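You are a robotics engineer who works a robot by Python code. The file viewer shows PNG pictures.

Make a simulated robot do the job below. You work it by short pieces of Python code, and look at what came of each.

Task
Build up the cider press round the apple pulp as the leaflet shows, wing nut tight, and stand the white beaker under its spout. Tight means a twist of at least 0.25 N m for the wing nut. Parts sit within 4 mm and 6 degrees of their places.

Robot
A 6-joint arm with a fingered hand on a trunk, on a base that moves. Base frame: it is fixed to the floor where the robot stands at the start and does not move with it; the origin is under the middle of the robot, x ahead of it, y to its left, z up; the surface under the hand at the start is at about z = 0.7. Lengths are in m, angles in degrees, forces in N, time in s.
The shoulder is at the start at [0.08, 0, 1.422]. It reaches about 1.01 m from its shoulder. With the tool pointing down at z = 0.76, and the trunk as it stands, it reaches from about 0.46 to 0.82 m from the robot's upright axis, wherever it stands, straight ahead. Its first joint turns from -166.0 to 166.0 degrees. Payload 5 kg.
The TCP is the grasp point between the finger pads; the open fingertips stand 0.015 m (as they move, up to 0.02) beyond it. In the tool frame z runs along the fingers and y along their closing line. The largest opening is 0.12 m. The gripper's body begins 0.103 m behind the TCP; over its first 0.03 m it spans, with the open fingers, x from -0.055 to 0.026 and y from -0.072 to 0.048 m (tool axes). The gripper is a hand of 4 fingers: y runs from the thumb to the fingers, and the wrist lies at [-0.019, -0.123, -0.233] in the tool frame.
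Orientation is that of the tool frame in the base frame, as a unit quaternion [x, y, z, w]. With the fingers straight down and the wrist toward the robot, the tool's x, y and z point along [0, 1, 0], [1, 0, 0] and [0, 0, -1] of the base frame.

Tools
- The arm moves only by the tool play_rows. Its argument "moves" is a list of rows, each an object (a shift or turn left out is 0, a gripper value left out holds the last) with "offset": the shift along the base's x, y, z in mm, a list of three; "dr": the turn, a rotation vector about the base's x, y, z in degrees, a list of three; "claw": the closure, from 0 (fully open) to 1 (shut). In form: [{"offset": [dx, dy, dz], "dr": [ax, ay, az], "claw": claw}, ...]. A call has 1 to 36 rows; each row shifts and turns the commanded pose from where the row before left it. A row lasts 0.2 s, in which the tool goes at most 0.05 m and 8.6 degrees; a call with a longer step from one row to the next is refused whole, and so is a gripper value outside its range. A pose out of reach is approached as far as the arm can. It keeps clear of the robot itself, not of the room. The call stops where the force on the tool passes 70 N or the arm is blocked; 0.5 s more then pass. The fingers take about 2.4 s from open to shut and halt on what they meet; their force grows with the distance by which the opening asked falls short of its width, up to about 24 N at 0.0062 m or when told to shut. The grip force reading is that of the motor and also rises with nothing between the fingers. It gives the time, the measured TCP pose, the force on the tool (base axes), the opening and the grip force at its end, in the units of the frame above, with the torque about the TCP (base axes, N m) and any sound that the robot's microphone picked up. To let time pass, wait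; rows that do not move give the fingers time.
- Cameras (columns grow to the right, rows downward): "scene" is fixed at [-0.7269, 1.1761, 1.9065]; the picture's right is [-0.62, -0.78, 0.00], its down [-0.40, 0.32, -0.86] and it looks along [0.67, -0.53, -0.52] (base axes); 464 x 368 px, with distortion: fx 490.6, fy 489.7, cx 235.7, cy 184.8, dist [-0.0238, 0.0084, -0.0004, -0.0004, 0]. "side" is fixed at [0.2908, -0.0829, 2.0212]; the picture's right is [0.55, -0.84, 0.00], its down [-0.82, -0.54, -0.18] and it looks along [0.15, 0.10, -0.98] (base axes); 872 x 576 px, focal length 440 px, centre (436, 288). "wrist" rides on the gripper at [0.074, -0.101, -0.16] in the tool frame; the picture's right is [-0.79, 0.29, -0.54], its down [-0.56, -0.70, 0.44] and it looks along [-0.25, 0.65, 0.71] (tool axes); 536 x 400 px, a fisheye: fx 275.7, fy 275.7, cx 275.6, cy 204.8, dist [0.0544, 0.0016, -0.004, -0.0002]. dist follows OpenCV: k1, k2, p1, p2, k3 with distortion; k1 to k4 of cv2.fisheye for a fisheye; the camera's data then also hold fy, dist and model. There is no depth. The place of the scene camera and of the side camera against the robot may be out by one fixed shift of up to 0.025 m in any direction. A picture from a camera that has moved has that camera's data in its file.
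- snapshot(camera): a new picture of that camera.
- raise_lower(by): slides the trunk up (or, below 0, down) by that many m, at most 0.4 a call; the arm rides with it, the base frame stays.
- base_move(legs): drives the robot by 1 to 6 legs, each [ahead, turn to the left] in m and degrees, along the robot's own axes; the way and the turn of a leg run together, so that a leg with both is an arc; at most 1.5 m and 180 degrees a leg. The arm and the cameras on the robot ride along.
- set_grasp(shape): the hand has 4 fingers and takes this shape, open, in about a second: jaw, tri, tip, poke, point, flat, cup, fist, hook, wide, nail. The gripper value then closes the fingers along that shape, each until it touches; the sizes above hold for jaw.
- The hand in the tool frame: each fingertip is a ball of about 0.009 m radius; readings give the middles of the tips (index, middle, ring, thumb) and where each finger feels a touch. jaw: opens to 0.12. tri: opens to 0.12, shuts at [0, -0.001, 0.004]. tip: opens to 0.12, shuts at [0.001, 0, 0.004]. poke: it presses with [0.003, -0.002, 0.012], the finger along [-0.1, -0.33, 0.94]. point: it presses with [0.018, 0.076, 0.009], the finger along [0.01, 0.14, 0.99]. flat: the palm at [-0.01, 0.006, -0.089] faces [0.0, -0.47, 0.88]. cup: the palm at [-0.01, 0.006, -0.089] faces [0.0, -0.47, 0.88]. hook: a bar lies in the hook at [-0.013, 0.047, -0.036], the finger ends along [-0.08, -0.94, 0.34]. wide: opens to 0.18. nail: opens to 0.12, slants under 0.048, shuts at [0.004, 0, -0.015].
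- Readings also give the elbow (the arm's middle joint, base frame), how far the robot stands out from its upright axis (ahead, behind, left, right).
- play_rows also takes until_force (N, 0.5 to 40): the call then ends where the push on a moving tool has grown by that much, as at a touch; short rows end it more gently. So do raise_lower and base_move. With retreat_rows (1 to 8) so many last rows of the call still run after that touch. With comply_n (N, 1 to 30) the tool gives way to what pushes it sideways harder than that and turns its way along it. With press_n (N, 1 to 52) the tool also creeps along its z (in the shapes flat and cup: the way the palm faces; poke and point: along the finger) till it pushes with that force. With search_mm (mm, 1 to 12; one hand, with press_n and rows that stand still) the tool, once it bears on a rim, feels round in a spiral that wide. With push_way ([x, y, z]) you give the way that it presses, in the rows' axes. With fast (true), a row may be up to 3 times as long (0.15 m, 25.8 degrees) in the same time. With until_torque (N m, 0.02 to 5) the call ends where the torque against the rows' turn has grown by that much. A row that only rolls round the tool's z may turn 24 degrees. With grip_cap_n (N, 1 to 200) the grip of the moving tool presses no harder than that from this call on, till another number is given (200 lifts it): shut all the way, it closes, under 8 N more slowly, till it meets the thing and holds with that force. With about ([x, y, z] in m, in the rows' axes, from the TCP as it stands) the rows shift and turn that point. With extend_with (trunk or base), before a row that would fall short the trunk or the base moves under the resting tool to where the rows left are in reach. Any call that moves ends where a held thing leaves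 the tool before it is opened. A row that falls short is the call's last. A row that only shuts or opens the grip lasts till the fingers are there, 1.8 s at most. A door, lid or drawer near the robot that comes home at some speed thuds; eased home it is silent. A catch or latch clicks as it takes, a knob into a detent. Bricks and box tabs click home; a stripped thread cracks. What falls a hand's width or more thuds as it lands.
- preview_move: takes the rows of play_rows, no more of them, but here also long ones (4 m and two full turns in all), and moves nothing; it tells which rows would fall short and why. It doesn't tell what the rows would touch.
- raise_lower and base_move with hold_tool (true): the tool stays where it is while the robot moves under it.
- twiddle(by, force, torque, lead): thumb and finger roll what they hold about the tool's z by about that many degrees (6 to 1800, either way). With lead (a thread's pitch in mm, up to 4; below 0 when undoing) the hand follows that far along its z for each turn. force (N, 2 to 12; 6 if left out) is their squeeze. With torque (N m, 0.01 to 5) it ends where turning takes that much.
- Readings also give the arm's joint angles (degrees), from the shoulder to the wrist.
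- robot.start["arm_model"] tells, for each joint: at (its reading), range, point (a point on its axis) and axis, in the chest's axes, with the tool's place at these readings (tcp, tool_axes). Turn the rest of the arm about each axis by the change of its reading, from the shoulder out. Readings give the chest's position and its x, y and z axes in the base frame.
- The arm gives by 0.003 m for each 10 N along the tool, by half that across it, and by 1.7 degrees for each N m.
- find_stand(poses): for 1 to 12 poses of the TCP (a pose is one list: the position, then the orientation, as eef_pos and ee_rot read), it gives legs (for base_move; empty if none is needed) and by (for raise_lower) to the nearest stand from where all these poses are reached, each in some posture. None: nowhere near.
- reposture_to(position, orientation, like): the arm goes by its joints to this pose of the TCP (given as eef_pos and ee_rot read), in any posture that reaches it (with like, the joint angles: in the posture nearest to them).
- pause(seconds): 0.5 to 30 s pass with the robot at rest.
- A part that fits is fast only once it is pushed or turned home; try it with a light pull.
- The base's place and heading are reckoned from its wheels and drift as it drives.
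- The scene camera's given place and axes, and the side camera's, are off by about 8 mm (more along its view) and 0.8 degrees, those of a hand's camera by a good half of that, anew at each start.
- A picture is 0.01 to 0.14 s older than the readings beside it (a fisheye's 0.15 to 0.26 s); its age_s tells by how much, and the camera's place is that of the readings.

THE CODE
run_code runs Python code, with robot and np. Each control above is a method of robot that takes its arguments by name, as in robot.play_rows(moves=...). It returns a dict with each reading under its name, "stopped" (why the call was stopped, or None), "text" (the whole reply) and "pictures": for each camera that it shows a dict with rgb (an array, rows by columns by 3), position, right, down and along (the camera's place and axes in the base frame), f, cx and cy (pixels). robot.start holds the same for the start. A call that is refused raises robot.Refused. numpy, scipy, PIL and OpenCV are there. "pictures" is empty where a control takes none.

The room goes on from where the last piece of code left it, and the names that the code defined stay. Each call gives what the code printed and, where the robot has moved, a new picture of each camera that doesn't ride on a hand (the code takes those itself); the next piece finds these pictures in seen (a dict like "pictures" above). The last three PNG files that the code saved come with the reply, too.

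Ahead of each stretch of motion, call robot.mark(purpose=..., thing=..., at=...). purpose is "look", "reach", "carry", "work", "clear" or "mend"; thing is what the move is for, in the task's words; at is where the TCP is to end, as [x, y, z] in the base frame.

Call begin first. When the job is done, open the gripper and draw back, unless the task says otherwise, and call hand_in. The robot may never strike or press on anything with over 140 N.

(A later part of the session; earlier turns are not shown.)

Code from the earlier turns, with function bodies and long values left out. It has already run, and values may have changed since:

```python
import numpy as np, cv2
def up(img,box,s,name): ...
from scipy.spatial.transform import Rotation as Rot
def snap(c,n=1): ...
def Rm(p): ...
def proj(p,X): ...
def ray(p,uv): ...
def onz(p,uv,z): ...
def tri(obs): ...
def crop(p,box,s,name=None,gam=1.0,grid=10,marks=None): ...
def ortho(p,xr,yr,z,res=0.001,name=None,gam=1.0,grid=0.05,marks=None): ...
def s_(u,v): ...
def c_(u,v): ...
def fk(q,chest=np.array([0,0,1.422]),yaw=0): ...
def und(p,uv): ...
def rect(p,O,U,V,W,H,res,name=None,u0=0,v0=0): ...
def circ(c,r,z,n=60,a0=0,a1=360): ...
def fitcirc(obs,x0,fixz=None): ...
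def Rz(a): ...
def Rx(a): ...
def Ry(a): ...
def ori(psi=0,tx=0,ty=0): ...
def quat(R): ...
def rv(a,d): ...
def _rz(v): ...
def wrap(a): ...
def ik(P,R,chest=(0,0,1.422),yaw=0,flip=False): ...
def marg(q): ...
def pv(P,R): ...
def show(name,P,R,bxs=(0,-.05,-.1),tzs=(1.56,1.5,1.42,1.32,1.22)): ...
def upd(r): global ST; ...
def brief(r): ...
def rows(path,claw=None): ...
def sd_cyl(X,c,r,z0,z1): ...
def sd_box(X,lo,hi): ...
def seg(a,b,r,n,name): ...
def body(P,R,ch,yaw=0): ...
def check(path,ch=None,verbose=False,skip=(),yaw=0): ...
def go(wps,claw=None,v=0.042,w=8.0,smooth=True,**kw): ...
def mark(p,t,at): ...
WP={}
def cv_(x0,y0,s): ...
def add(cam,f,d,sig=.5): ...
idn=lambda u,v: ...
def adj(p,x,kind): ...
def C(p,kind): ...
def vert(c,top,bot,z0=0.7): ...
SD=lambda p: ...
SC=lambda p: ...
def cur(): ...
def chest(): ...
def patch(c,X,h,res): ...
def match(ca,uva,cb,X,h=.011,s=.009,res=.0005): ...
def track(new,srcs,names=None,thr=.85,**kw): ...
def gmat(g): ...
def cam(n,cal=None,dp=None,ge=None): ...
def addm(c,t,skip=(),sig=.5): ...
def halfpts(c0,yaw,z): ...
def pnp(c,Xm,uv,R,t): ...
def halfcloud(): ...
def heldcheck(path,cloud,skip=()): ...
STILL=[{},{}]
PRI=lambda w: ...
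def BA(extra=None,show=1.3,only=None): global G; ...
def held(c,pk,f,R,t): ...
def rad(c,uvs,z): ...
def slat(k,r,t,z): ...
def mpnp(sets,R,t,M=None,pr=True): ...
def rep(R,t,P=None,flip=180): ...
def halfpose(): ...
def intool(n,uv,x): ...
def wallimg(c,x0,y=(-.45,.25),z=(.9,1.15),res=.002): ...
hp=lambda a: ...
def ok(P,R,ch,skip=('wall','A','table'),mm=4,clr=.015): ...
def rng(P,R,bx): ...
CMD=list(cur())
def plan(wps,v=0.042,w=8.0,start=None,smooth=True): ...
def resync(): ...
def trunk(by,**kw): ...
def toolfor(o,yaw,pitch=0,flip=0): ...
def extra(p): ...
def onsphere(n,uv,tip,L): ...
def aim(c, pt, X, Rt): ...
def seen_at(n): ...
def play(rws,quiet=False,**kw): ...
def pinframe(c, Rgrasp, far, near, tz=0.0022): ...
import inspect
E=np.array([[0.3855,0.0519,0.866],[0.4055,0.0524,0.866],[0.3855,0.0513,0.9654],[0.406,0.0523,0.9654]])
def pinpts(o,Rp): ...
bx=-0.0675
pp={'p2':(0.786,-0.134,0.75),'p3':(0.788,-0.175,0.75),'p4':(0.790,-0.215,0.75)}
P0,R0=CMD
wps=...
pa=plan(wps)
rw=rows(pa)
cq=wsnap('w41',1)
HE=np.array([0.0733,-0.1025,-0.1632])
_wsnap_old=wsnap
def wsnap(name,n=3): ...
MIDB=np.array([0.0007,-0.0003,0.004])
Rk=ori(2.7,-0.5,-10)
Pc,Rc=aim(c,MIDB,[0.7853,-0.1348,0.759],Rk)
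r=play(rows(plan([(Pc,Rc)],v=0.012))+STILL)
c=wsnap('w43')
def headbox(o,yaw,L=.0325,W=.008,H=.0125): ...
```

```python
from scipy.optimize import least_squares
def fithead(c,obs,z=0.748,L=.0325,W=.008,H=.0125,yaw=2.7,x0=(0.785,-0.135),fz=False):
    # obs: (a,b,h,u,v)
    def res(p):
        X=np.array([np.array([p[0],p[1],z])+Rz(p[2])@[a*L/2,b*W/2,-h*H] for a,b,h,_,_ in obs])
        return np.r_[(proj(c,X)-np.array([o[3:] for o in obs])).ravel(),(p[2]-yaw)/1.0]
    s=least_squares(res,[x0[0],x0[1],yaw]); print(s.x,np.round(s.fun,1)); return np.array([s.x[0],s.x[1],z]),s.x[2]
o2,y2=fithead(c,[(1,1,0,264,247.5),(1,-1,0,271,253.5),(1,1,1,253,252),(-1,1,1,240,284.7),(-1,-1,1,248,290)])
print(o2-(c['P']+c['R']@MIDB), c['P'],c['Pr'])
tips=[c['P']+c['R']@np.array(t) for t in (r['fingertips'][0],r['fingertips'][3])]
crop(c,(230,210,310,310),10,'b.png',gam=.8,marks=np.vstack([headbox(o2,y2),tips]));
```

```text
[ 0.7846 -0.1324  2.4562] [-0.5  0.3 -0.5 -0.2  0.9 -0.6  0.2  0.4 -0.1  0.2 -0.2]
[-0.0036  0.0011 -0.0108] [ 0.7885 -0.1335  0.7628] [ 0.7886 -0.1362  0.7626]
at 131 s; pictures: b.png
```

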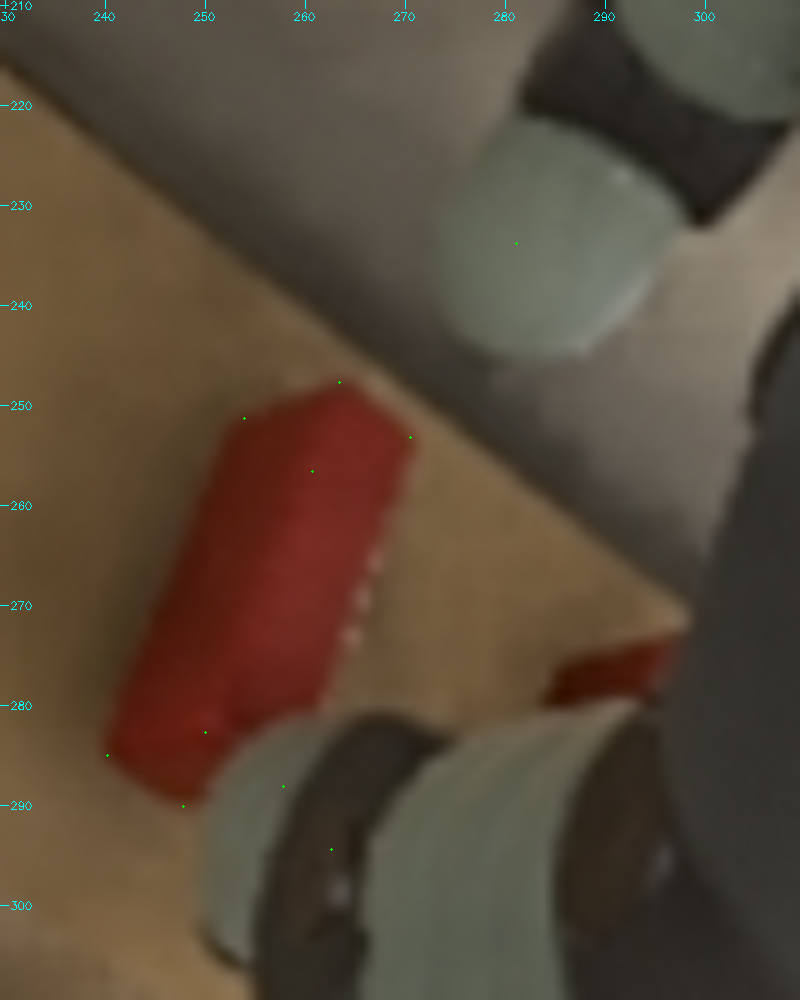

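```python
r=play([{'offset':[-2.8,2.0,-3]},{'offset':[0,0,-4]},{'offset':[0,0,-4]},{'offset':[0,0,-3]}],until_force=2.5)
r=play(STILL,quiet=True)
c=wsnap('w44'); print(c['P'],c['Pr'],r['touch'],r['ft_force'])
crop(c,(230,210,310,310),10,'b.png',gam=.8);
```

```text
t 131.9 stop: None P [ 0.7858 -0.1337  0.749 ] zax [ 0.0189 -0.1758 -0.9842] yax [0.999  0.043  0.0115] F [-0.5, -0.2, 1.3] T [0.02, -0.03, 0.03] w 0.036 g 0.1 chest 1.3135
    touch: [[0.004, 0.0298, 0.0159], -, -, -]
    joint angles: [10.6, 47.8, 0.0, 34.1, 0.1, -43.2, -16.5]
    joints allow a turn about the tool's z of: [40.0, -10.0]
    off cmd mm [ 2.1  0.3 -0.9] deg [ 0.1 -0.  -0.3]
[ 0.785  -0.1338  0.7495] [ 0.7859 -0.1336  0.7489] [[0.0038, 0.0284, 0.0157], None, None, None] [-0.2, 0.1, 2.3]
at 132 s; pictures: scene, side, b.png
```

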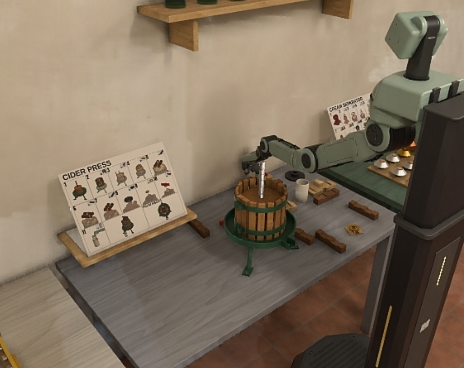

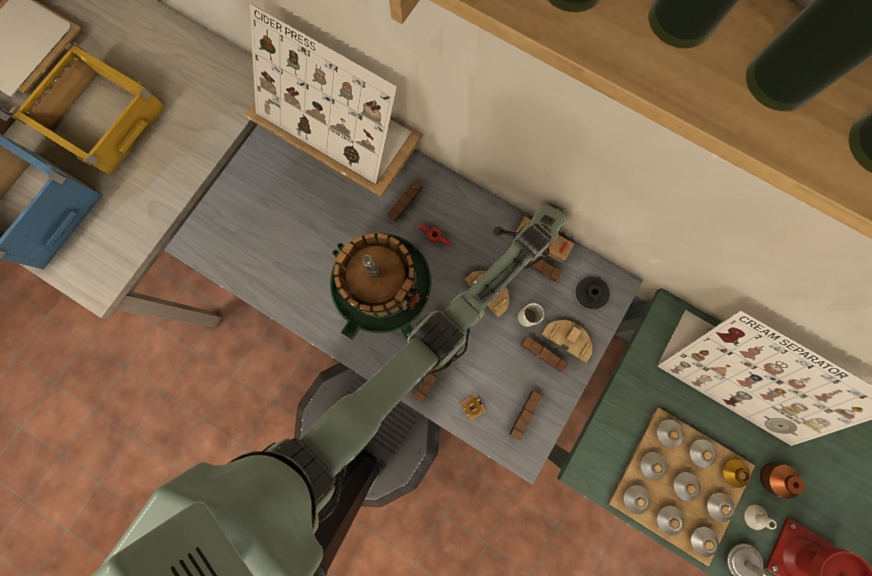

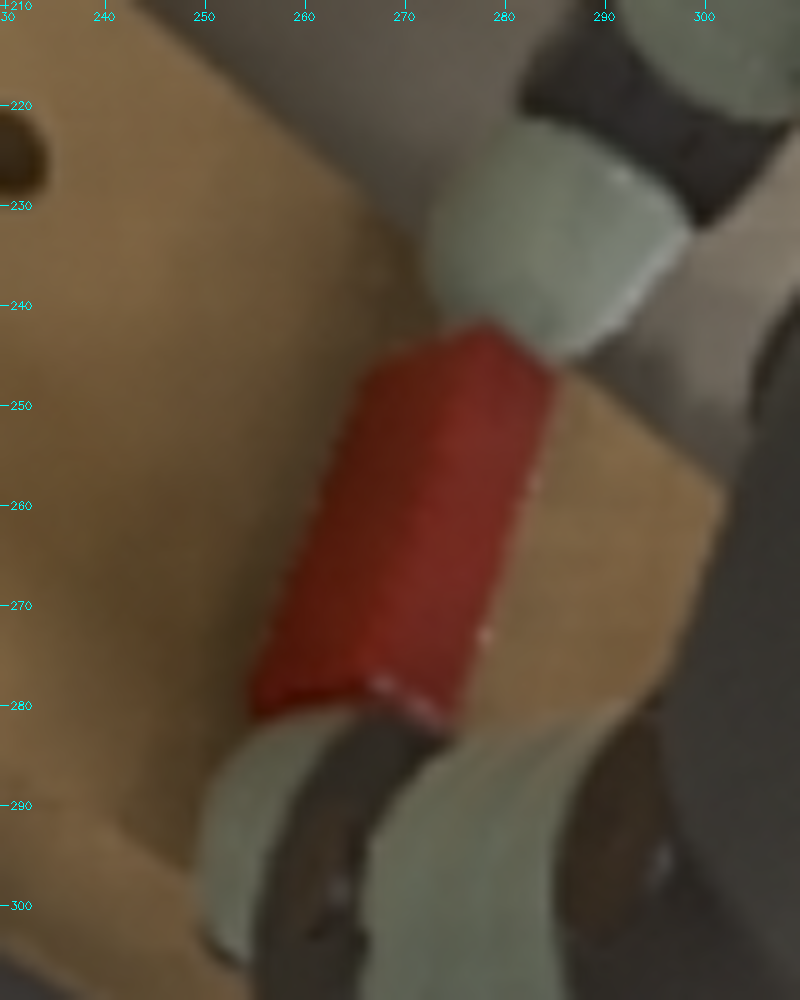

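```python
r=play([{'offset':[-0.3,0,0.8]},{'claw':1.0},{}],grip_cap_n=14)
print(r['fingertips'])
c=wsnap('w45'); print(c['P'],c['Pr'])
crop(c,(230,210,310,310),10,'b.png',gam=.8);
```

```text
t 133.7 stop: None P [ 0.786  -0.1335  0.7493] zax [ 0.0189 -0.1758 -0.9842] yax [0.999  0.043  0.0115] F [1.2, 0.7, 2.5] T [0.0, -0.01, -0.05] w 0.0279 g 14.5 chest 1.3134
    mean force: [0.56, 0.25, 1.62]
    touch: [[0.001, 0.0181, 0.006], -, -, [-0.0002, -0.0179, 0.0034]]
    joint angles: [10.5, 47.9, 0.0, 34.1, 0.0, -43.2, -16.4]
    joints allow a turn about the tool's z of: [40.0, -10.0]
    off cmd mm [ 2.6  0.5 -1.4] deg [ 0.1 -0.  -0.3]
[[0.0011, 0.0225, 0.0054], [-0.0112, -0.0057, -0.0606], [-0.0324, -0.008, -0.0692], [-0.0008, -0.0235, 0.0032]]
[ 0.7851 -0.1336  0.7499] [ 0.786  -0.1335  0.7493]
at 134 s; pictures: scene, side, b.png
```

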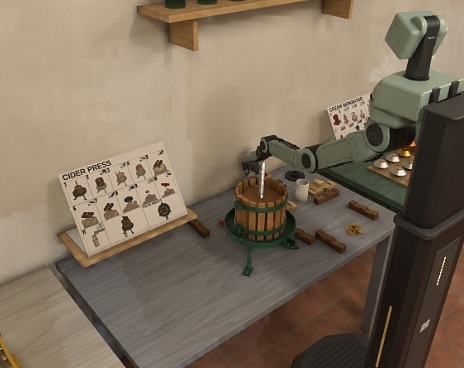

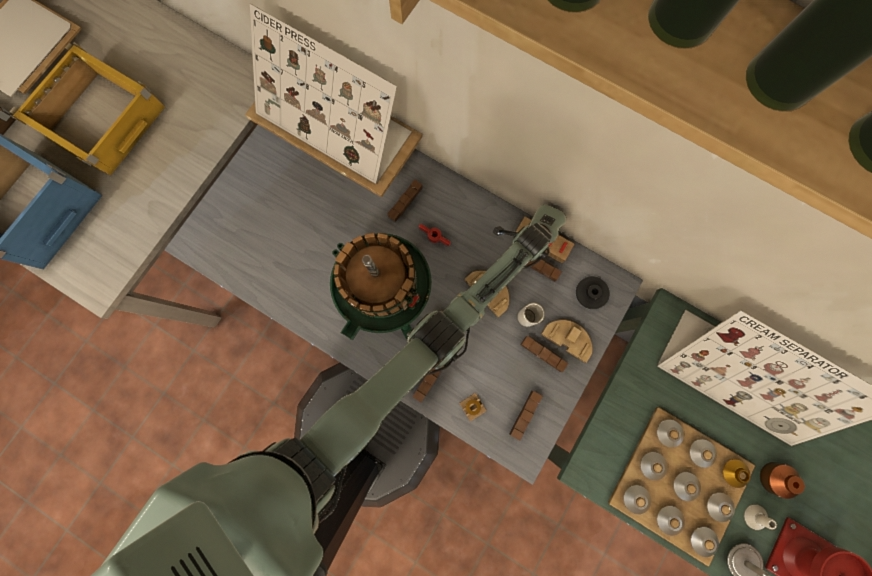

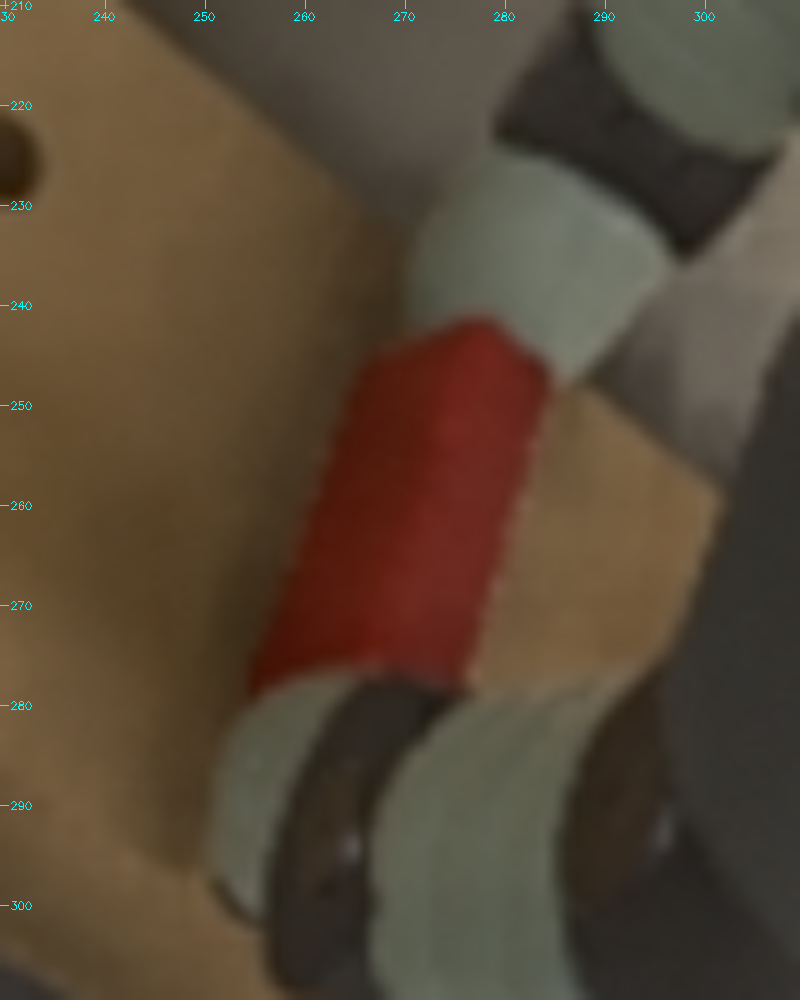

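```python
o2,y2=fithead(c,[(1,1,0,278,241),(1,-1,0,285,246.8),(1,1,1,266.5,245),(-1,1,1,254.3,278.5)],yaw=2.5)
trel=c['R'].T@(o2-c['P']); Rrel=c['R'].T@Rz(y2); print(trel)
mark('carry','pin',[0.3955,0.052,0.981])
r=play([{'offset':[0,0,z]} for z in (4,8,12,14,10)]+STILL)
c=wsnap('w46'); o=c['P']+c['R']@trel; print(o)
crop(c,(200,200,340,340),7,'b.png',gam=.8,marks=headbox(o,y2));
```

```text
[ 0.7856 -0.1343  2.3061] [-0.3 -0.2 -0.4 -0.2  0.8 -0.2 -0.1  0.5 -0.2]
[-0.0004  0.0005  0.0021]
t 135.2 stop: None P [ 0.7856 -0.1313  0.7971] zax [ 0.0161 -0.1758 -0.9843] yax [0.999  0.0428 0.0087] F [-0.4, -0.3, -0.7] T [0.01, -0.04, 0.02] w 0.0283 g 6.4 chest 1.3134
    mean force: [-0.09, 0.31, -0.3]
    touch: [[0.0008, 0.0171, 0.0046], -, -, [0.0004, -0.017, 0.0035]]
    joint angles: [10.4, 45.4, 0.0, 46.9, -0.1, -53.6, -16.2]
    joints allow a turn about the tool's z of: [50.0, -30.0]
    off cmd mm [ 2.2  2.7 -1.6] deg [ 0.1  0.1 -0.3]
[ 0.7861 -0.132   0.7955]
at 135 s; pictures: scene, side, b.png
```

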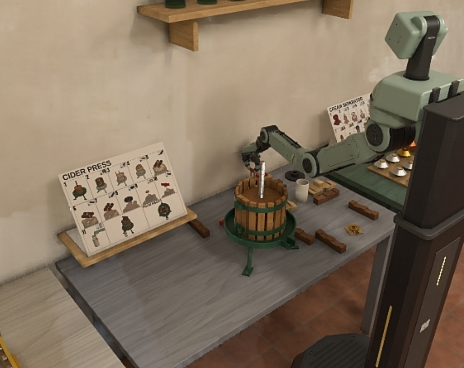

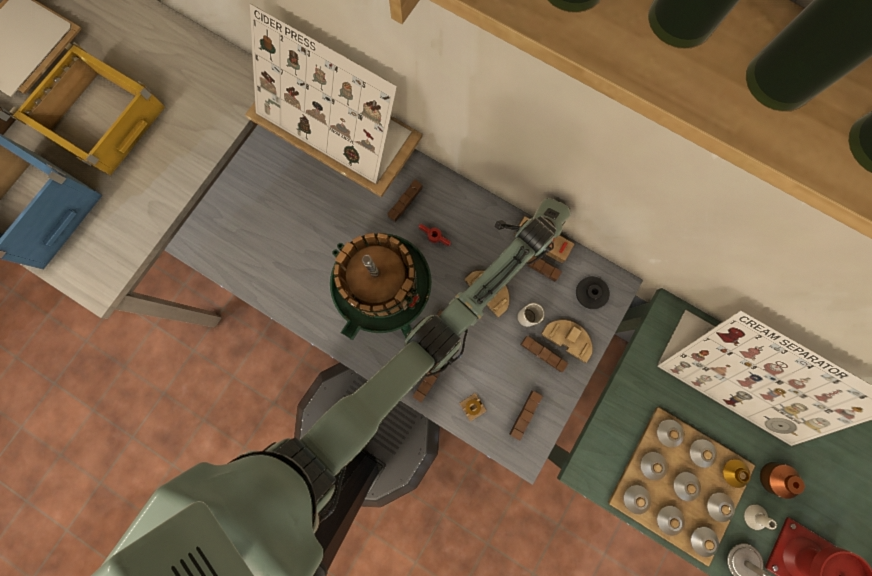

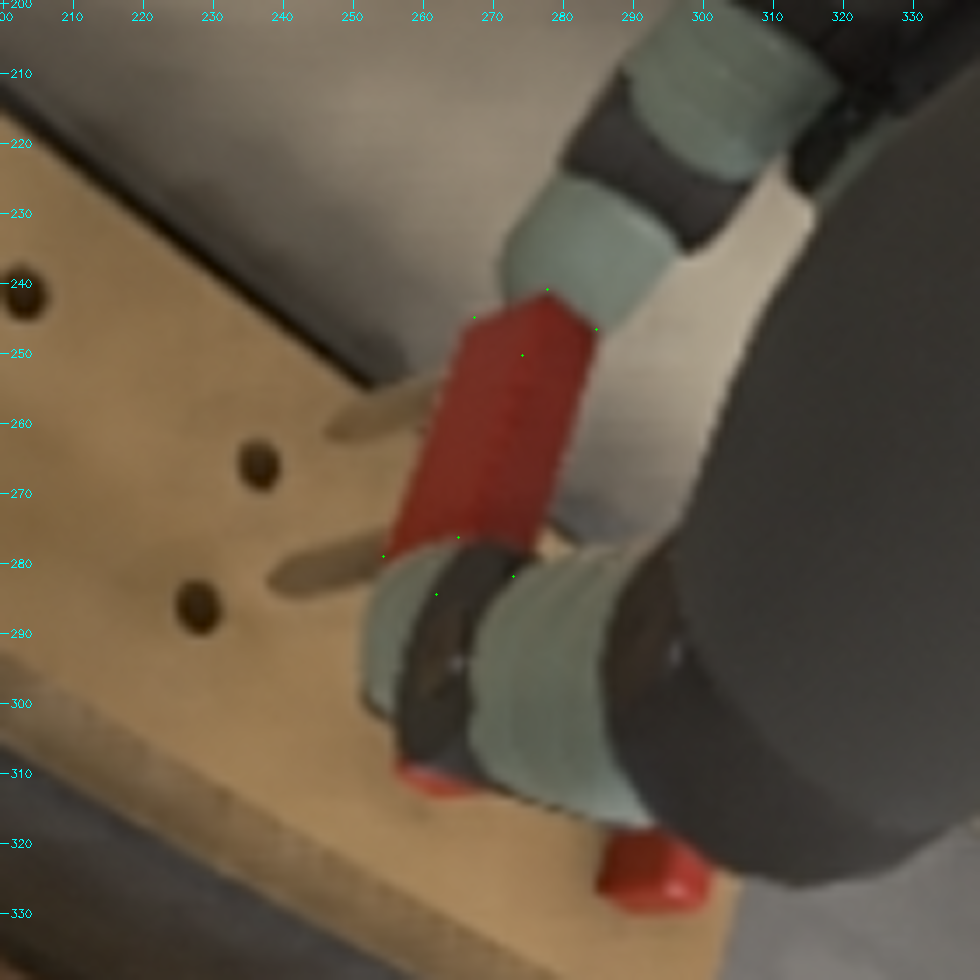

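```python
def fitlegs(c,o,yaw,px):
    def res(p):
        X=np.array([o+Rz(yaw)@[p[2]+s*p[1]/2,0,-p[0]] for s in(1,-1)])
        return (proj(c,X)-np.array(px)).ravel()
    s=least_squares(res,[.036,.021,0]); print('len,spacing,dx',s.x,np.round(s.fun,1)); return s.x
fitlegs(c,o,y2,[(246.5,261.3),(238.2,282.6)])
Pt,Rt=toolfor([0.3955,0.052,0.9654+0.042+0.010],1.8)
ch=chest()+[0,0,0.13]
st=(CMD[0]+[0,0,0.13],CMD[1])
wps=[(np.array([0.60,-0.05,1.0]),Rt),(Pt+[0.03,-0.008,0.004],Rt,0.035),(Pt,Rt,0.02)]
check(plan(wps,start=st),ch)
```

```text
len,spacing,dx [ 0.0417  0.0218 -0.0011] [ 0.2  0.1 -0.2 -0.1]
rows 15 joint margin (np.float64(5.8), 15, array([-15.,  -5.,   0., 141., -38., -96., -18.])) elbow (np.float64(0.08), np.float64(-0.0), 15) {'wall': (-0.003, 'pip', 0)}
at 135 s; pictures: none, as the robot has not moved
```

```python
trunk(0.13)
r=play(rows(plan(wps))+STILL)
c=wsnap('w47'); o=c['P']+c['R']@trel; Rp=c['R']@Rrel; print(o,Rot.from_matrix(Rp).as_euler('xyz',degrees=True))
def pinpts(o,Rp): return np.array([o+Rp@np.array(v) for v in [(.01625,.004,0),(.01625,-.004,0),(.01625,.004,-.0125),(-.01625,.004,-.0125),(.0098,0,-.0417),(-.012,0,-.0417)]])
M=np.vstack([E,pinpts(o,Rp)])
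crop(c,(190,220,310,330),8,'b.png',gam=.7,marks=M);
```

```text
t 137.4 stop: None P [ 0.785  -0.1322  0.9254] zax [ 0.0148 -0.1743 -0.9846] yax [0.999  0.044  0.0072] F [-0.7, -0.6, -0.1] T [-0.01, 0.0, -0.01] w 0.0283 g 5.6 chest 1.4433
    touch: [[0.0009, 0.0176, 0.0051], -, -, [0.0001, -0.017, 0.0037]]
    joint angles: [10.4, 45.4, 0.0, 46.7, -0.1, -53.5, -16.3]
    off cmd mm [ 1.6  1.8 -3.3]
t 140.9 stop: None P [0.3979 0.0539 1.0171] zax [ 0.0112 -0.1801 -0.9836] yax [0.9994 0.0339 0.0051] F [0.5, -0.3, -0.3] T [-0.02, -0.03, 0.01] w 0.029 g 6.1 chest 1.4419
    mean force: [-0.05, 0.33, -0.66]
    touch: [[0.0008, 0.0172, 0.0052], -, -, [0.0009, -0.017, 0.003]]
    joint angles: [-14.6, -4.9, 0.0, 140.6, -16.0, -99.6, 1.3]
    joints allow a turn about the tool's z of: [50.0, -50.0]
    off cmd mm [ 3.   1.1 -2.2] deg [-0.3  0.3 -0. ]
[0.3971 0.0529 1.0144] [-0.1456  0.2442  1.785 ]
at 141 s; pictures: scene, side, b.png
```

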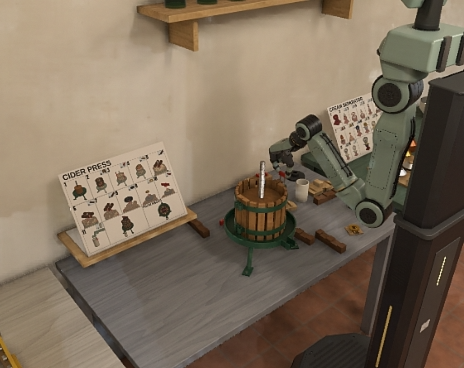

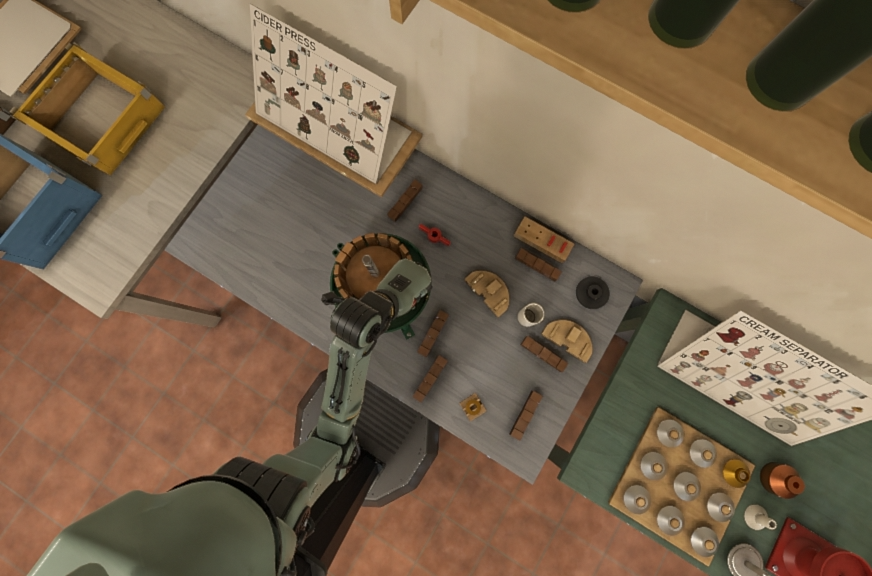

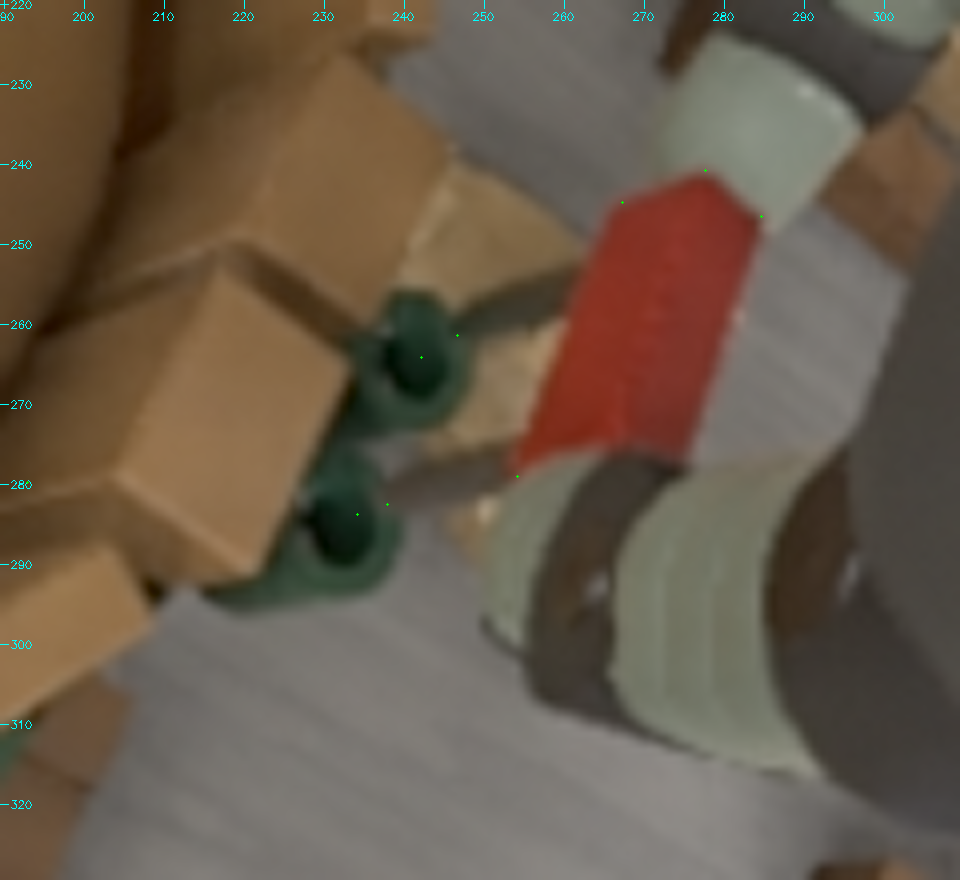

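```python
ey=np.array([onz(c,uv,0.9654)[0] for uv in [(241,264.3),(231.7,285)]]); tp=pinpts(o,Rp)[4:]
print(ey,tp,ey-tp,np.linalg.norm(ey[0]-ey[1]))
```

```text
[[0.4051 0.0534 0.9654]
 [0.3832 0.0531 0.9654]] [[0.4067 0.0531 0.9727]
 [0.3849 0.0524 0.9728]] [[-0.0016  0.0002 -0.0073]
 [-0.0017  0.0006 -0.0074]] 0.021875081568268995
at 141 s; pictures: none, as the robot has not moved
```

```python
mark('work','pin',CMD[0]+[-0.0016,0,-0.037])
r=play([{'offset':[-1.7,0.3,-3]}]+[{'offset':[0,0,-4.5]}]*8,until_force=6)
c=wsnap('w48'); o=c['P']+c['R']@trel; Rp=c['R']@Rrel; print(o,c['Pr'])
crop(c,(210,210,330,320),8,'b.png',gam=.7,marks=pinpts(o,Rp));
```

```text
t 143.2 stop: None P [0.3944 0.0549 0.9798] zax [ 0.0154 -0.1787 -0.9838] yax [0.9994 0.0343 0.0094] F [0.4, -2.3, 5.2] T [-0.04, -0.02, -0.04] w 0.0295 g 11.3 chest 1.442
    touch: [[0.0011, 0.0163, 0.0049], -, -, [-0.0001, -0.0174, 0.0025]]
    joint angles: [-15.2, -8.9, 0.0, 136.8, -16.2, -92.2, 3.9]
    joints allow a turn about the tool's z of: [50.0, -60.0]
    off cmd mm [ 1.2  1.8 -0.5] deg [-0.2  0.  -0. ]
[0.3956 0.0548 0.9794] [0.3944 0.0549 0.9798]
at 143 s; pictures: scene, side, b.png
```

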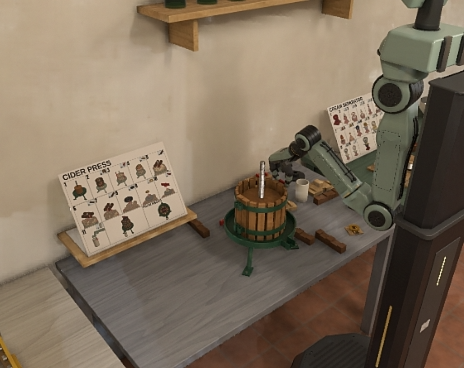

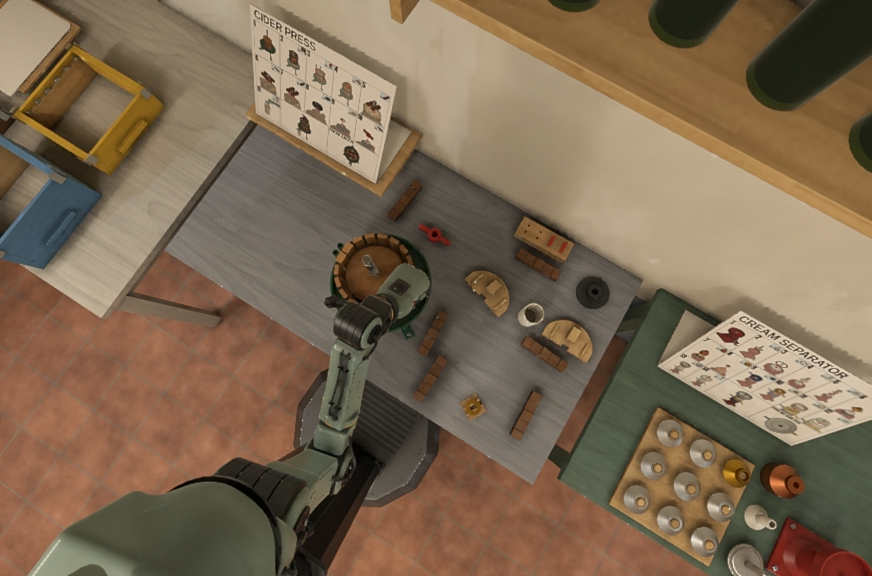

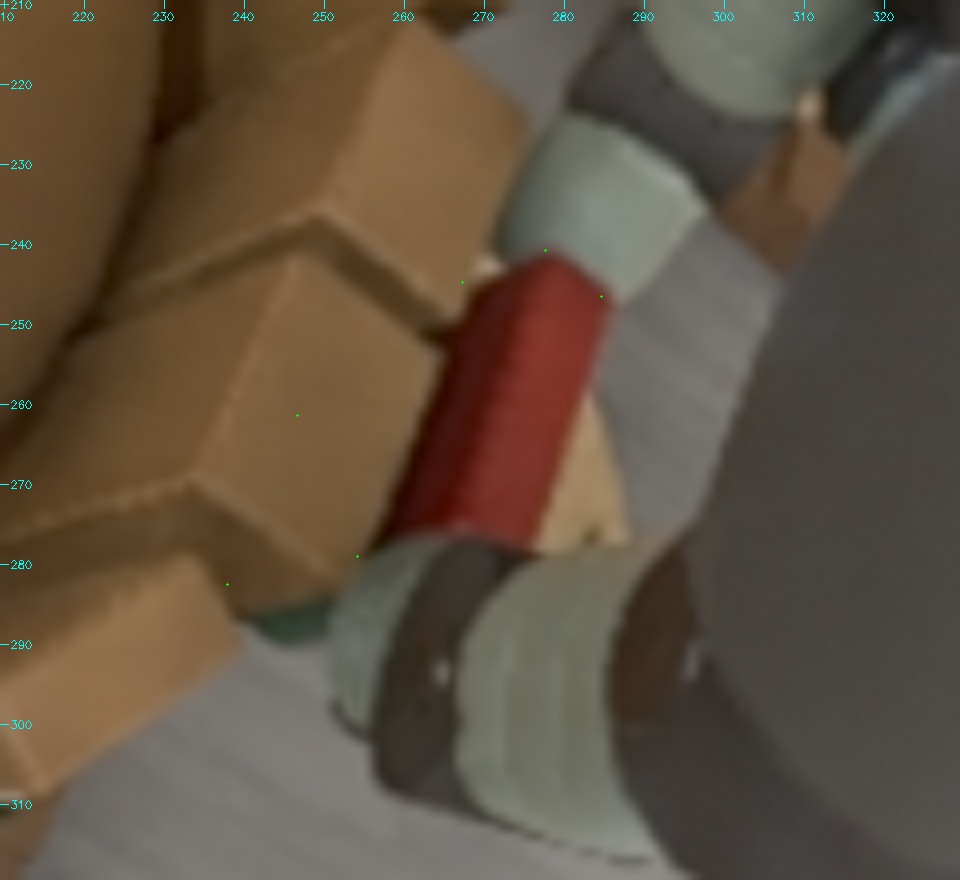

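```python
print(r['fingertips'])
for ty in (-45,-50,-55,-60):
    R=ori(2.5,0,ty); R2=ori(1.8,0,ty)
    print(ty,[ (k,rng(v,R,bx)) for k,v in pp.items()],'Llow',rng((0.3935,0.268,0.88),R2,bx),rng((0.3935,0.275,0.925),R2,bx),'back',rng((0.53,0.16,0.95),R2,bx),rng((0.47,0.16,1.05),R2,bx))
    for z in(1.2,1.25): 
        q=body(np.array(pp['p3']),R,np.array([bx,0,z]))[0]; print('   ',z,None if q is None else np.round(q))
    for z in(1.38,1.45): 
        q=body(np.array((0.3935,0.268,0.88)),R2,np.array([bx,0,z]))[0]; print('   L',z,None if q is None else np.round(q))
print([j['range'] for j in robot.start['arm_model']['joints']] if 'joints' in robot.start['arm_model'] else robot.start['arm_model'])
```

```text
[[0.0011, 0.0225, 0.0054], [-0.0117, -0.0029, -0.0691], [-0.0331, -0.005, -0.0778], [-0.0002, -0.0253, 0.0026]]
-45 [('p2', '   --    '), ('p3', '1.20-1.30'), ('p4', '1.14-1.28')] Llow 1.00-1.56 1.00-1.56 back 1.38-1.56 1.26-1.56
    1.2 [  3.  43.   0.  54. -66. -50. -10.]
    1.25 [  3.  44.   0.  44. -74. -47.   2.]
   L 1.38 [ -59.   16.    0.   90.  -82. -111.   -2.]
   L 1.45 [ -59.   15.    0.   80.  -78. -109.   10.]
-50 [('p2', '   --    '), ('p3', '1.22-1.28'), ('p4', '1.16-1.28')] Llow 1.00-1.56 1.00-1.56 back 1.38-1.56 1.24-1.56
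    1.2 [  1.  43.   0.  52. -74. -50.  -7.]
    1.25 [  1.  44.   0.  41. -82. -48.   6.]
   L 1.38 [ -60.   18.    0.   86.  -85. -111.   -3.]
   L 1.45 [ -60.   17.    0.   74.  -81. -110.    9.]
-55 [('p2', '   --    '), ('p3', '   --    '), ('p4', '1.20-1.26')] Llow 1.00-1.56 1.00-1.56 back 1.38-1.56 1.22-1.56
    1.2 [  0.  43.   0.  49. -81. -50.  -3.]
    1.25 [  0.  45.   0.  36. -90. -49.  11.]
   L 1.38 [ -60.   19.    0.   81.  -88. -111.   -4.]
   L 1.45 [ -60.   19.    0.   69.  -83. -111.    9.]
-60 [('p2', '   --    '), ('p3', '   --    '), ('p4', '1.22-1.24')] Llow 1.00-1.54 1.00-1.56 back 1.38-1.56 1.22-1.56
    1.2 [ -1.  43.   0.  46. -89. -51.   1.]
    1.25 [ -1.  47.   0.  30. -99. -52.  17.]
   L 1.38 [ -61.   21.    0.   76.  -91. -112.   -5.]
   L 1.45 [ -61.   22.    0.   62.  -86. -111.    8.]
{'at': [-21.79, 36.11, 0.0, 104.54, -13.37, -105.27, 14.13], 'range': [[-164.0, 164.0], [-66.0, 124.0], [0.0, 0.0], [2.0, 147.0], [-164.0, 164.0], [-115.0, 115.0], [-172.0, 172.0]], 'point': [[0.0798, -0.0001, 0.1051], [0.0799, -0.0001, 0.0001], [0.1467, 0.0266, -0.0986], [0.3317, 0.1006, -0.306], [0.4235, 0.1373, -0.2464], [0.5596, 0.1917, -0.0677], [0.6017, 0.1917, -0.1236]], 'axis': [[0.0001, 0.0001, -1.0], [0.3712, -0.9285, 0.0], [0.0, 0.0, 0.0], [0.3712, -0.9285, 0.0], [0.5886, 0.2353, 0.7734], [0.1951, -0.9698, 0.1466], [0.6019, 0.0004, -0.7986]], 'slides': [False, False, False, False, False, False, False], 'tcp': [0.6825, 0.2112, -0.3006], 'tool_axes': [[-0.0002, 1.0, 0.0003], [1.0, 0.0002, 0.0001], [0.0001, 0.0003, -1.0]]}
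at 143 s; pictures: none, as the robot has not moved
```

```python
q=np.array(r['joint angles']); print(q)
o_=fk(q,chest()); print(o_[0],o_[1]); print(cur())
print(ik(*cur(),chest()) if True else '')
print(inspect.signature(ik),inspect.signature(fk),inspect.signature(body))
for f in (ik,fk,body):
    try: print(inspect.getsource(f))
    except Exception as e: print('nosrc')
```

```text
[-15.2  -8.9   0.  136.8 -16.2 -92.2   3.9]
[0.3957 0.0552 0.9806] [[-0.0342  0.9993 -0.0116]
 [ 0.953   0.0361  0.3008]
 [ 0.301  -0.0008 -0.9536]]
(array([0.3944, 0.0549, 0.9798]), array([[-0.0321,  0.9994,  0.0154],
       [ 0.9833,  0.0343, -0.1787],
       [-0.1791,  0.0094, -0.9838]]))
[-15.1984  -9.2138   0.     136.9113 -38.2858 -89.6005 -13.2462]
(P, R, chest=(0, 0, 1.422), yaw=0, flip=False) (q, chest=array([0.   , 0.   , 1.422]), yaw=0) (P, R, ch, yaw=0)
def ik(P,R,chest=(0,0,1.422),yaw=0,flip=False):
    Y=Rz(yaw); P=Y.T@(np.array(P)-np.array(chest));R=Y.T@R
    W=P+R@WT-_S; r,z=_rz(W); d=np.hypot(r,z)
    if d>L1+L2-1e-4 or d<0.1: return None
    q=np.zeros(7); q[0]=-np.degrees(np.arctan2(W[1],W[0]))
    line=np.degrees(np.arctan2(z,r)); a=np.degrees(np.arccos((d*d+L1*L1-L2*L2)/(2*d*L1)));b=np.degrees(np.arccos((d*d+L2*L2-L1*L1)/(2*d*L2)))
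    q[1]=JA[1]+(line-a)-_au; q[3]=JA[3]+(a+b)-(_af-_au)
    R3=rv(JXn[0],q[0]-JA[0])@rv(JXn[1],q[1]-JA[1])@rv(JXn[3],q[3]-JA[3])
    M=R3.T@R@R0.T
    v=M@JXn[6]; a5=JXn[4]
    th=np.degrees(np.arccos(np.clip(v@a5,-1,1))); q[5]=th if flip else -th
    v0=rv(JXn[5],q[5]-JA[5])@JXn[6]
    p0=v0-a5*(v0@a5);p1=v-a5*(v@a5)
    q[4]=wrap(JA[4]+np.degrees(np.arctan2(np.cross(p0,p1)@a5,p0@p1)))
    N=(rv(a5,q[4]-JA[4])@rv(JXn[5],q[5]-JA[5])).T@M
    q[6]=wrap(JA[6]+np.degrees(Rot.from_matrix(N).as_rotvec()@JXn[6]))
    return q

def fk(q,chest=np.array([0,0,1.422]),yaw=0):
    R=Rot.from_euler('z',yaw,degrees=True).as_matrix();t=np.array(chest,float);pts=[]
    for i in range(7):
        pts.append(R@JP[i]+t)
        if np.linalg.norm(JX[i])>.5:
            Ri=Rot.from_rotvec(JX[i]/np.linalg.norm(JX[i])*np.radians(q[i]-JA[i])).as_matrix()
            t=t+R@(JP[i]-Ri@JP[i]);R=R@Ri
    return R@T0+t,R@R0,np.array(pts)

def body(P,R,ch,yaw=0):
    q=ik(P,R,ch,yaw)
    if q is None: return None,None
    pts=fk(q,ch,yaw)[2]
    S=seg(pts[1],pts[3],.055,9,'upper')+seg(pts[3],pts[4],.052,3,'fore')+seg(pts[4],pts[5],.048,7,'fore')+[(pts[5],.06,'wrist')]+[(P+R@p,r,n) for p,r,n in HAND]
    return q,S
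at 143 s; pictures: none, as the robot has not moved
```

```python
R0=np.array(robot.start['arm_model']['tool_axes']).T
print(fk(q,chest())[1]); print(ik(*cur(),chest()))
for ty in (-45,-50,-55,-60):
    R=ori(2.5,0,ty); R2=ori(1.8,0,ty)
    print(ty,[ (k,rng(v,R,bx)) for k,v in pp.items()],'Llow',rng((0.3935,0.268,0.88),R2,bx),rng((0.3935,0.275,0.925),R2,bx),'back',rng((0.53,0.16,0.95),R2,bx),rng((0.47,0.16,1.05),R2,bx))
    for z in(1.2,1.25): 
        q_=body(np.array(pp['p3']),R,np.array([bx,0,z]))[0]; print('   ',z,None if q_ is None else np.round(q_))
    for z in(1.38,1.45): 
        q_=body(np.array((0.3935,0.268,0.88)),R2,np.array([bx,0,z]))[0]; print('   L',z,None if q_ is None else np.round(q_))
```

```text
[[-0.0328  0.9994  0.0144]
 [ 0.9831  0.0349 -0.1795]
 [-0.1799  0.0083 -0.9837]]
[-15.1984  -9.2138   0.     136.9113 -16.1908 -91.9421   4.0148]
-45 [('p2', '   --    '), ('p3', '1.20-1.30'), ('p4', '1.14-1.28')] Llow 1.34-1.56 1.40-1.56 back 1.38-1.56 1.38-1.56
    1.2 [  3.  43.   0.  54. -39. -55. -10.]
    1.25 [  3.  44.   0.  44. -44. -48.  -2.]
   L 1.38 [ -59.   16.    0.   90.  -58. -107.   23.]
   L 1.45 [ -59.   15.    0.   80.  -56. -101.   33.]
-50 [('p2', '   --    '), ('p3', '1.22-1.28'), ('p4', '1.16-1.28')] Llow 1.34-1.56 1.40-1.56 back 1.38-1.56 1.36-1.56
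    1.2 [  1.  43.   0.  52. -45. -53.  -7.]
    1.25 [  1.  44.   0.  41. -52. -47.   2.]
   L 1.38 [ -60.   18.    0.   86.  -61. -108.   22.]
   L 1.45 [ -60.   17.    0.   74.  -59. -102.   32.]
-55 [('p2', '   --    '), ('p3', '   --    '), ('p4', '1.20-1.26')] Llow 1.36-1.56 1.40-1.56 back 1.38-1.56 1.32-1.56
    1.2 [  0.  43.   0.  49. -53. -52.  -4.]
    1.25 [  0.  45.   0.  36. -60. -46.   8.]
   L 1.38 [ -60.   19.    0.   81.  -64. -109.   21.]
   L 1.45 [ -60.   19.    0.   69.  -61. -103.   32.]
-60 [('p2', '   --    '), ('p3', '   --    '), ('p4', '1.22-1.24')] Llow 1.36-1.54 1.42-1.56 back 1.38-1.56 1.26-1.56
    1.2 [ -1.  43.   0.  46. -60. -51.   0.]
    1.25 [ -1.  47.   0.  30. -70. -46.  15.]
   L 1.38 [ -61.   21.    0.   76.  -67. -109.   20.]
   L 1.45 [ -61.   22.    0.   62.  -64. -104.   32.]
at 143 s; pictures: none, as the robot has not moved
```

```python
Rk=ori(2.5,-0.5,-50); dzT=-0.167
Pa=np.array([0.777,-0.170,0.785])
wps=[(CMD[0]+[0,-0.012,0.022],CMD[1],0.018),(np.array([0.52,-0.07,1.01]),ori(2,-1,-20)),(Pa-[0,0,dzT],Rk)]
pa=plan(wps); check(pa)
check([(Pa,Rk),(np.array([0.787,-0.175,0.749]),Rk)],chest()+[0,0,dzT],verbose=True)
```

```text
rows 15 joint margin (np.float64(8.5), 2, array([-13.,  -8.,   0., 139., -15., -94.,   1.])) elbow (np.float64(0.052), np.float64(-0.007), 0) {'spindle': (0.049, 'palm', 0), 'wall': (0.004, 'pip', 15), 'basket': (0.026, 'pip', 0)}
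0 [ 0.777 -0.17   0.785] [  1.  41.   0.  49. -49. -49.  -2.] m47
1 [ 0.787 -0.175  0.749] [  2.  46.   0.  33. -57. -43.  10.] m31
rows 1 joint margin (np.float64(30.9), 1, array([  2.,  46.,   0.,  33., -57., -43.,  10.])) elbow (np.float64(0.374), np.float64(-0.006), 0) {'pulp': (0.04, 'fore', 0), 'wall': (-0.005, 'pip', 1), 'basket': (0.017, 'fore', 0)}
at 143 s; pictures: none, as the robot has not moved
```

```python
mark('clear','pin',wps[0][0])
rw=rows(pa)
r=play([{'claw':0.68}]+rw[:3])
cq=wsnap('w49',1)
if not r['stopped']:
    mark('reach','pin',[0.787,-0.175,0.75])
    rw2=rw[3:]; rw2[3]['claw']=0.70
    r=play(rw2)
    if not r['stopped']:
        trunk(dzT); play(STILL,quiet=True)
        c=wsnap('w50'); print(c['P'],c['Pr'])
        crop(c,(180,170,380,370),5,'b.png',gam=.7)
crop(cq,(180,200,310,340),6,'a.png',gam=.6);
```

```text
t 146.3 stop: None P [0.4144 0.0297 0.9989] zax [ 0.015  -0.201  -0.9795] yax [0.9996 0.0274 0.0097] F [0.0, 0.1, -0.1] T [0.01, -0.01, 0.03] w 0.0374 g 0.0 chest 1.4414
    joint angles: [-10.3, -5.2, 0.0, 137.0, -14.6, -95.1, -1.3]
    joints allow a turn about the tool's z of: [60.0, -60.0]
    off cmd mm [ 2.7  3.9 -2.7] deg [-0.   0.1 -0.4]
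t 149.1 stop: None P [ 0.7821 -0.1711  0.9499] zax [ 0.0348 -0.7648 -0.6434] yax [0.9993 0.0361 0.0112] F [0.3, -0.3, 0.6] T [-0.03, 0.02, -0.03] w 0.0347 g 0.0 chest 1.4414
    joint angles: [1.1, 41.7, 0.0, 46.5, -49.6, -49.0, -0.5]
    joints allow a turn about the tool's z of: [30.0, -50.0]
    off cmd mm [ 5.1 -1.1 -2.1] deg [ 0.1 -0.1 -0.4]
t 151.8 stop: None P [ 0.7805 -0.17    0.7835] zax [ 0.0386 -0.763  -0.6453] yax [0.9991 0.0399 0.0127] F [1.0, -0.2, 0.6] T [-0.03, 0.04, 0.0] w 0.0347 g 0.0 chest 1.2751
    joint angles: [1.1, 41.6, 0.0, 46.8, -49.4, -48.9, -0.6]
    off cmd mm [ 3.5 -0.  -1.5]
[ 0.7812 -0.1687  0.784 ] [ 0.7806 -0.17    0.7832]
at 152 s; pictures: scene, side, b.png, a.png
```

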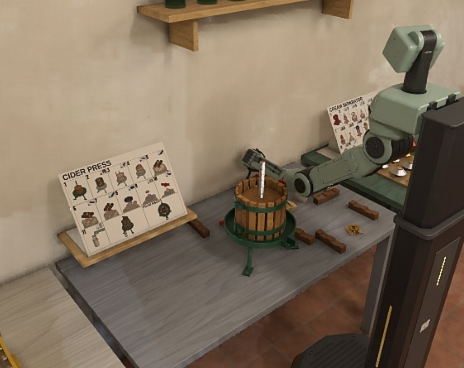

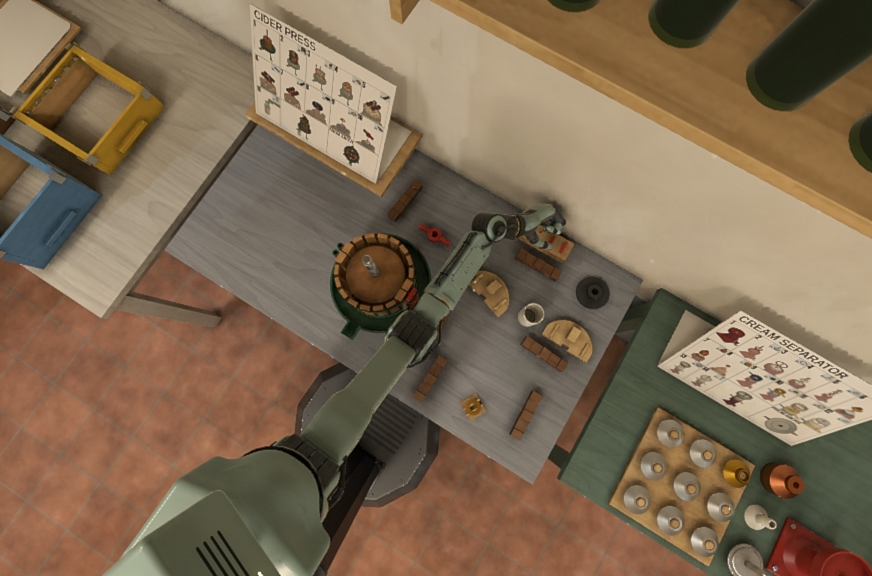

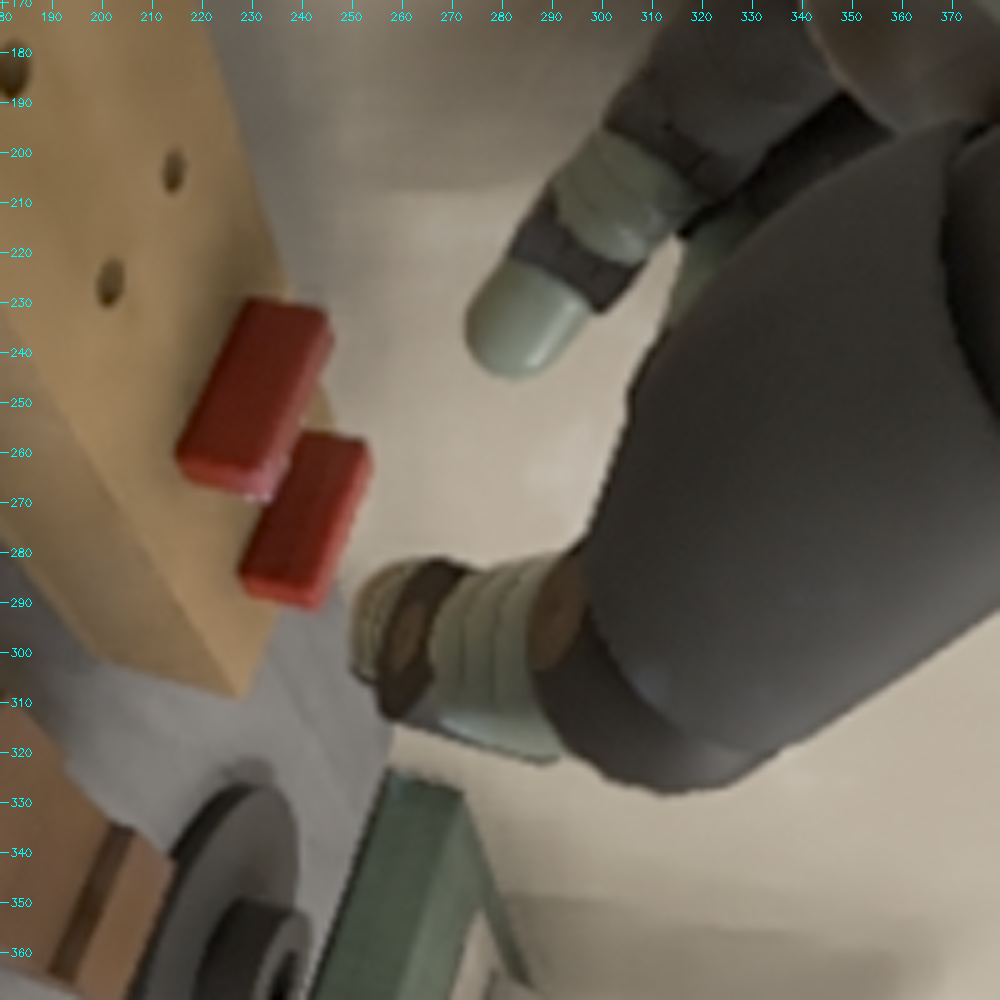

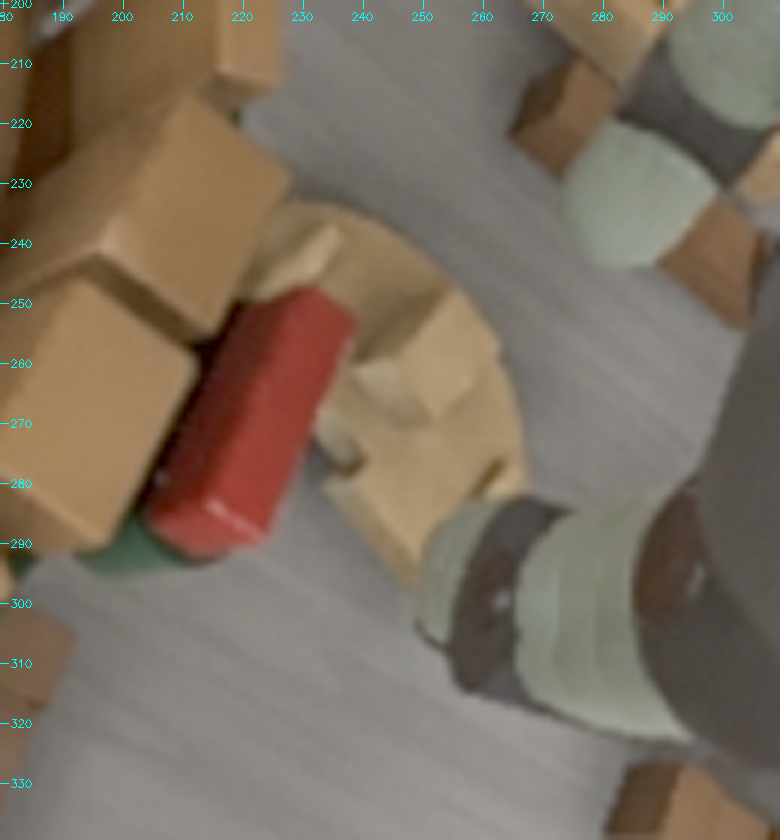

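```python
crop(c,(170,170,270,315),7,'b.png',gam=.6,marks=np.vstack([headbox([0.7873,-0.1752,0.748],2.5),headbox([0.789,-0.2156,0.748],2.5)]));
```

```text
at 152 s; pictures: b.png
```

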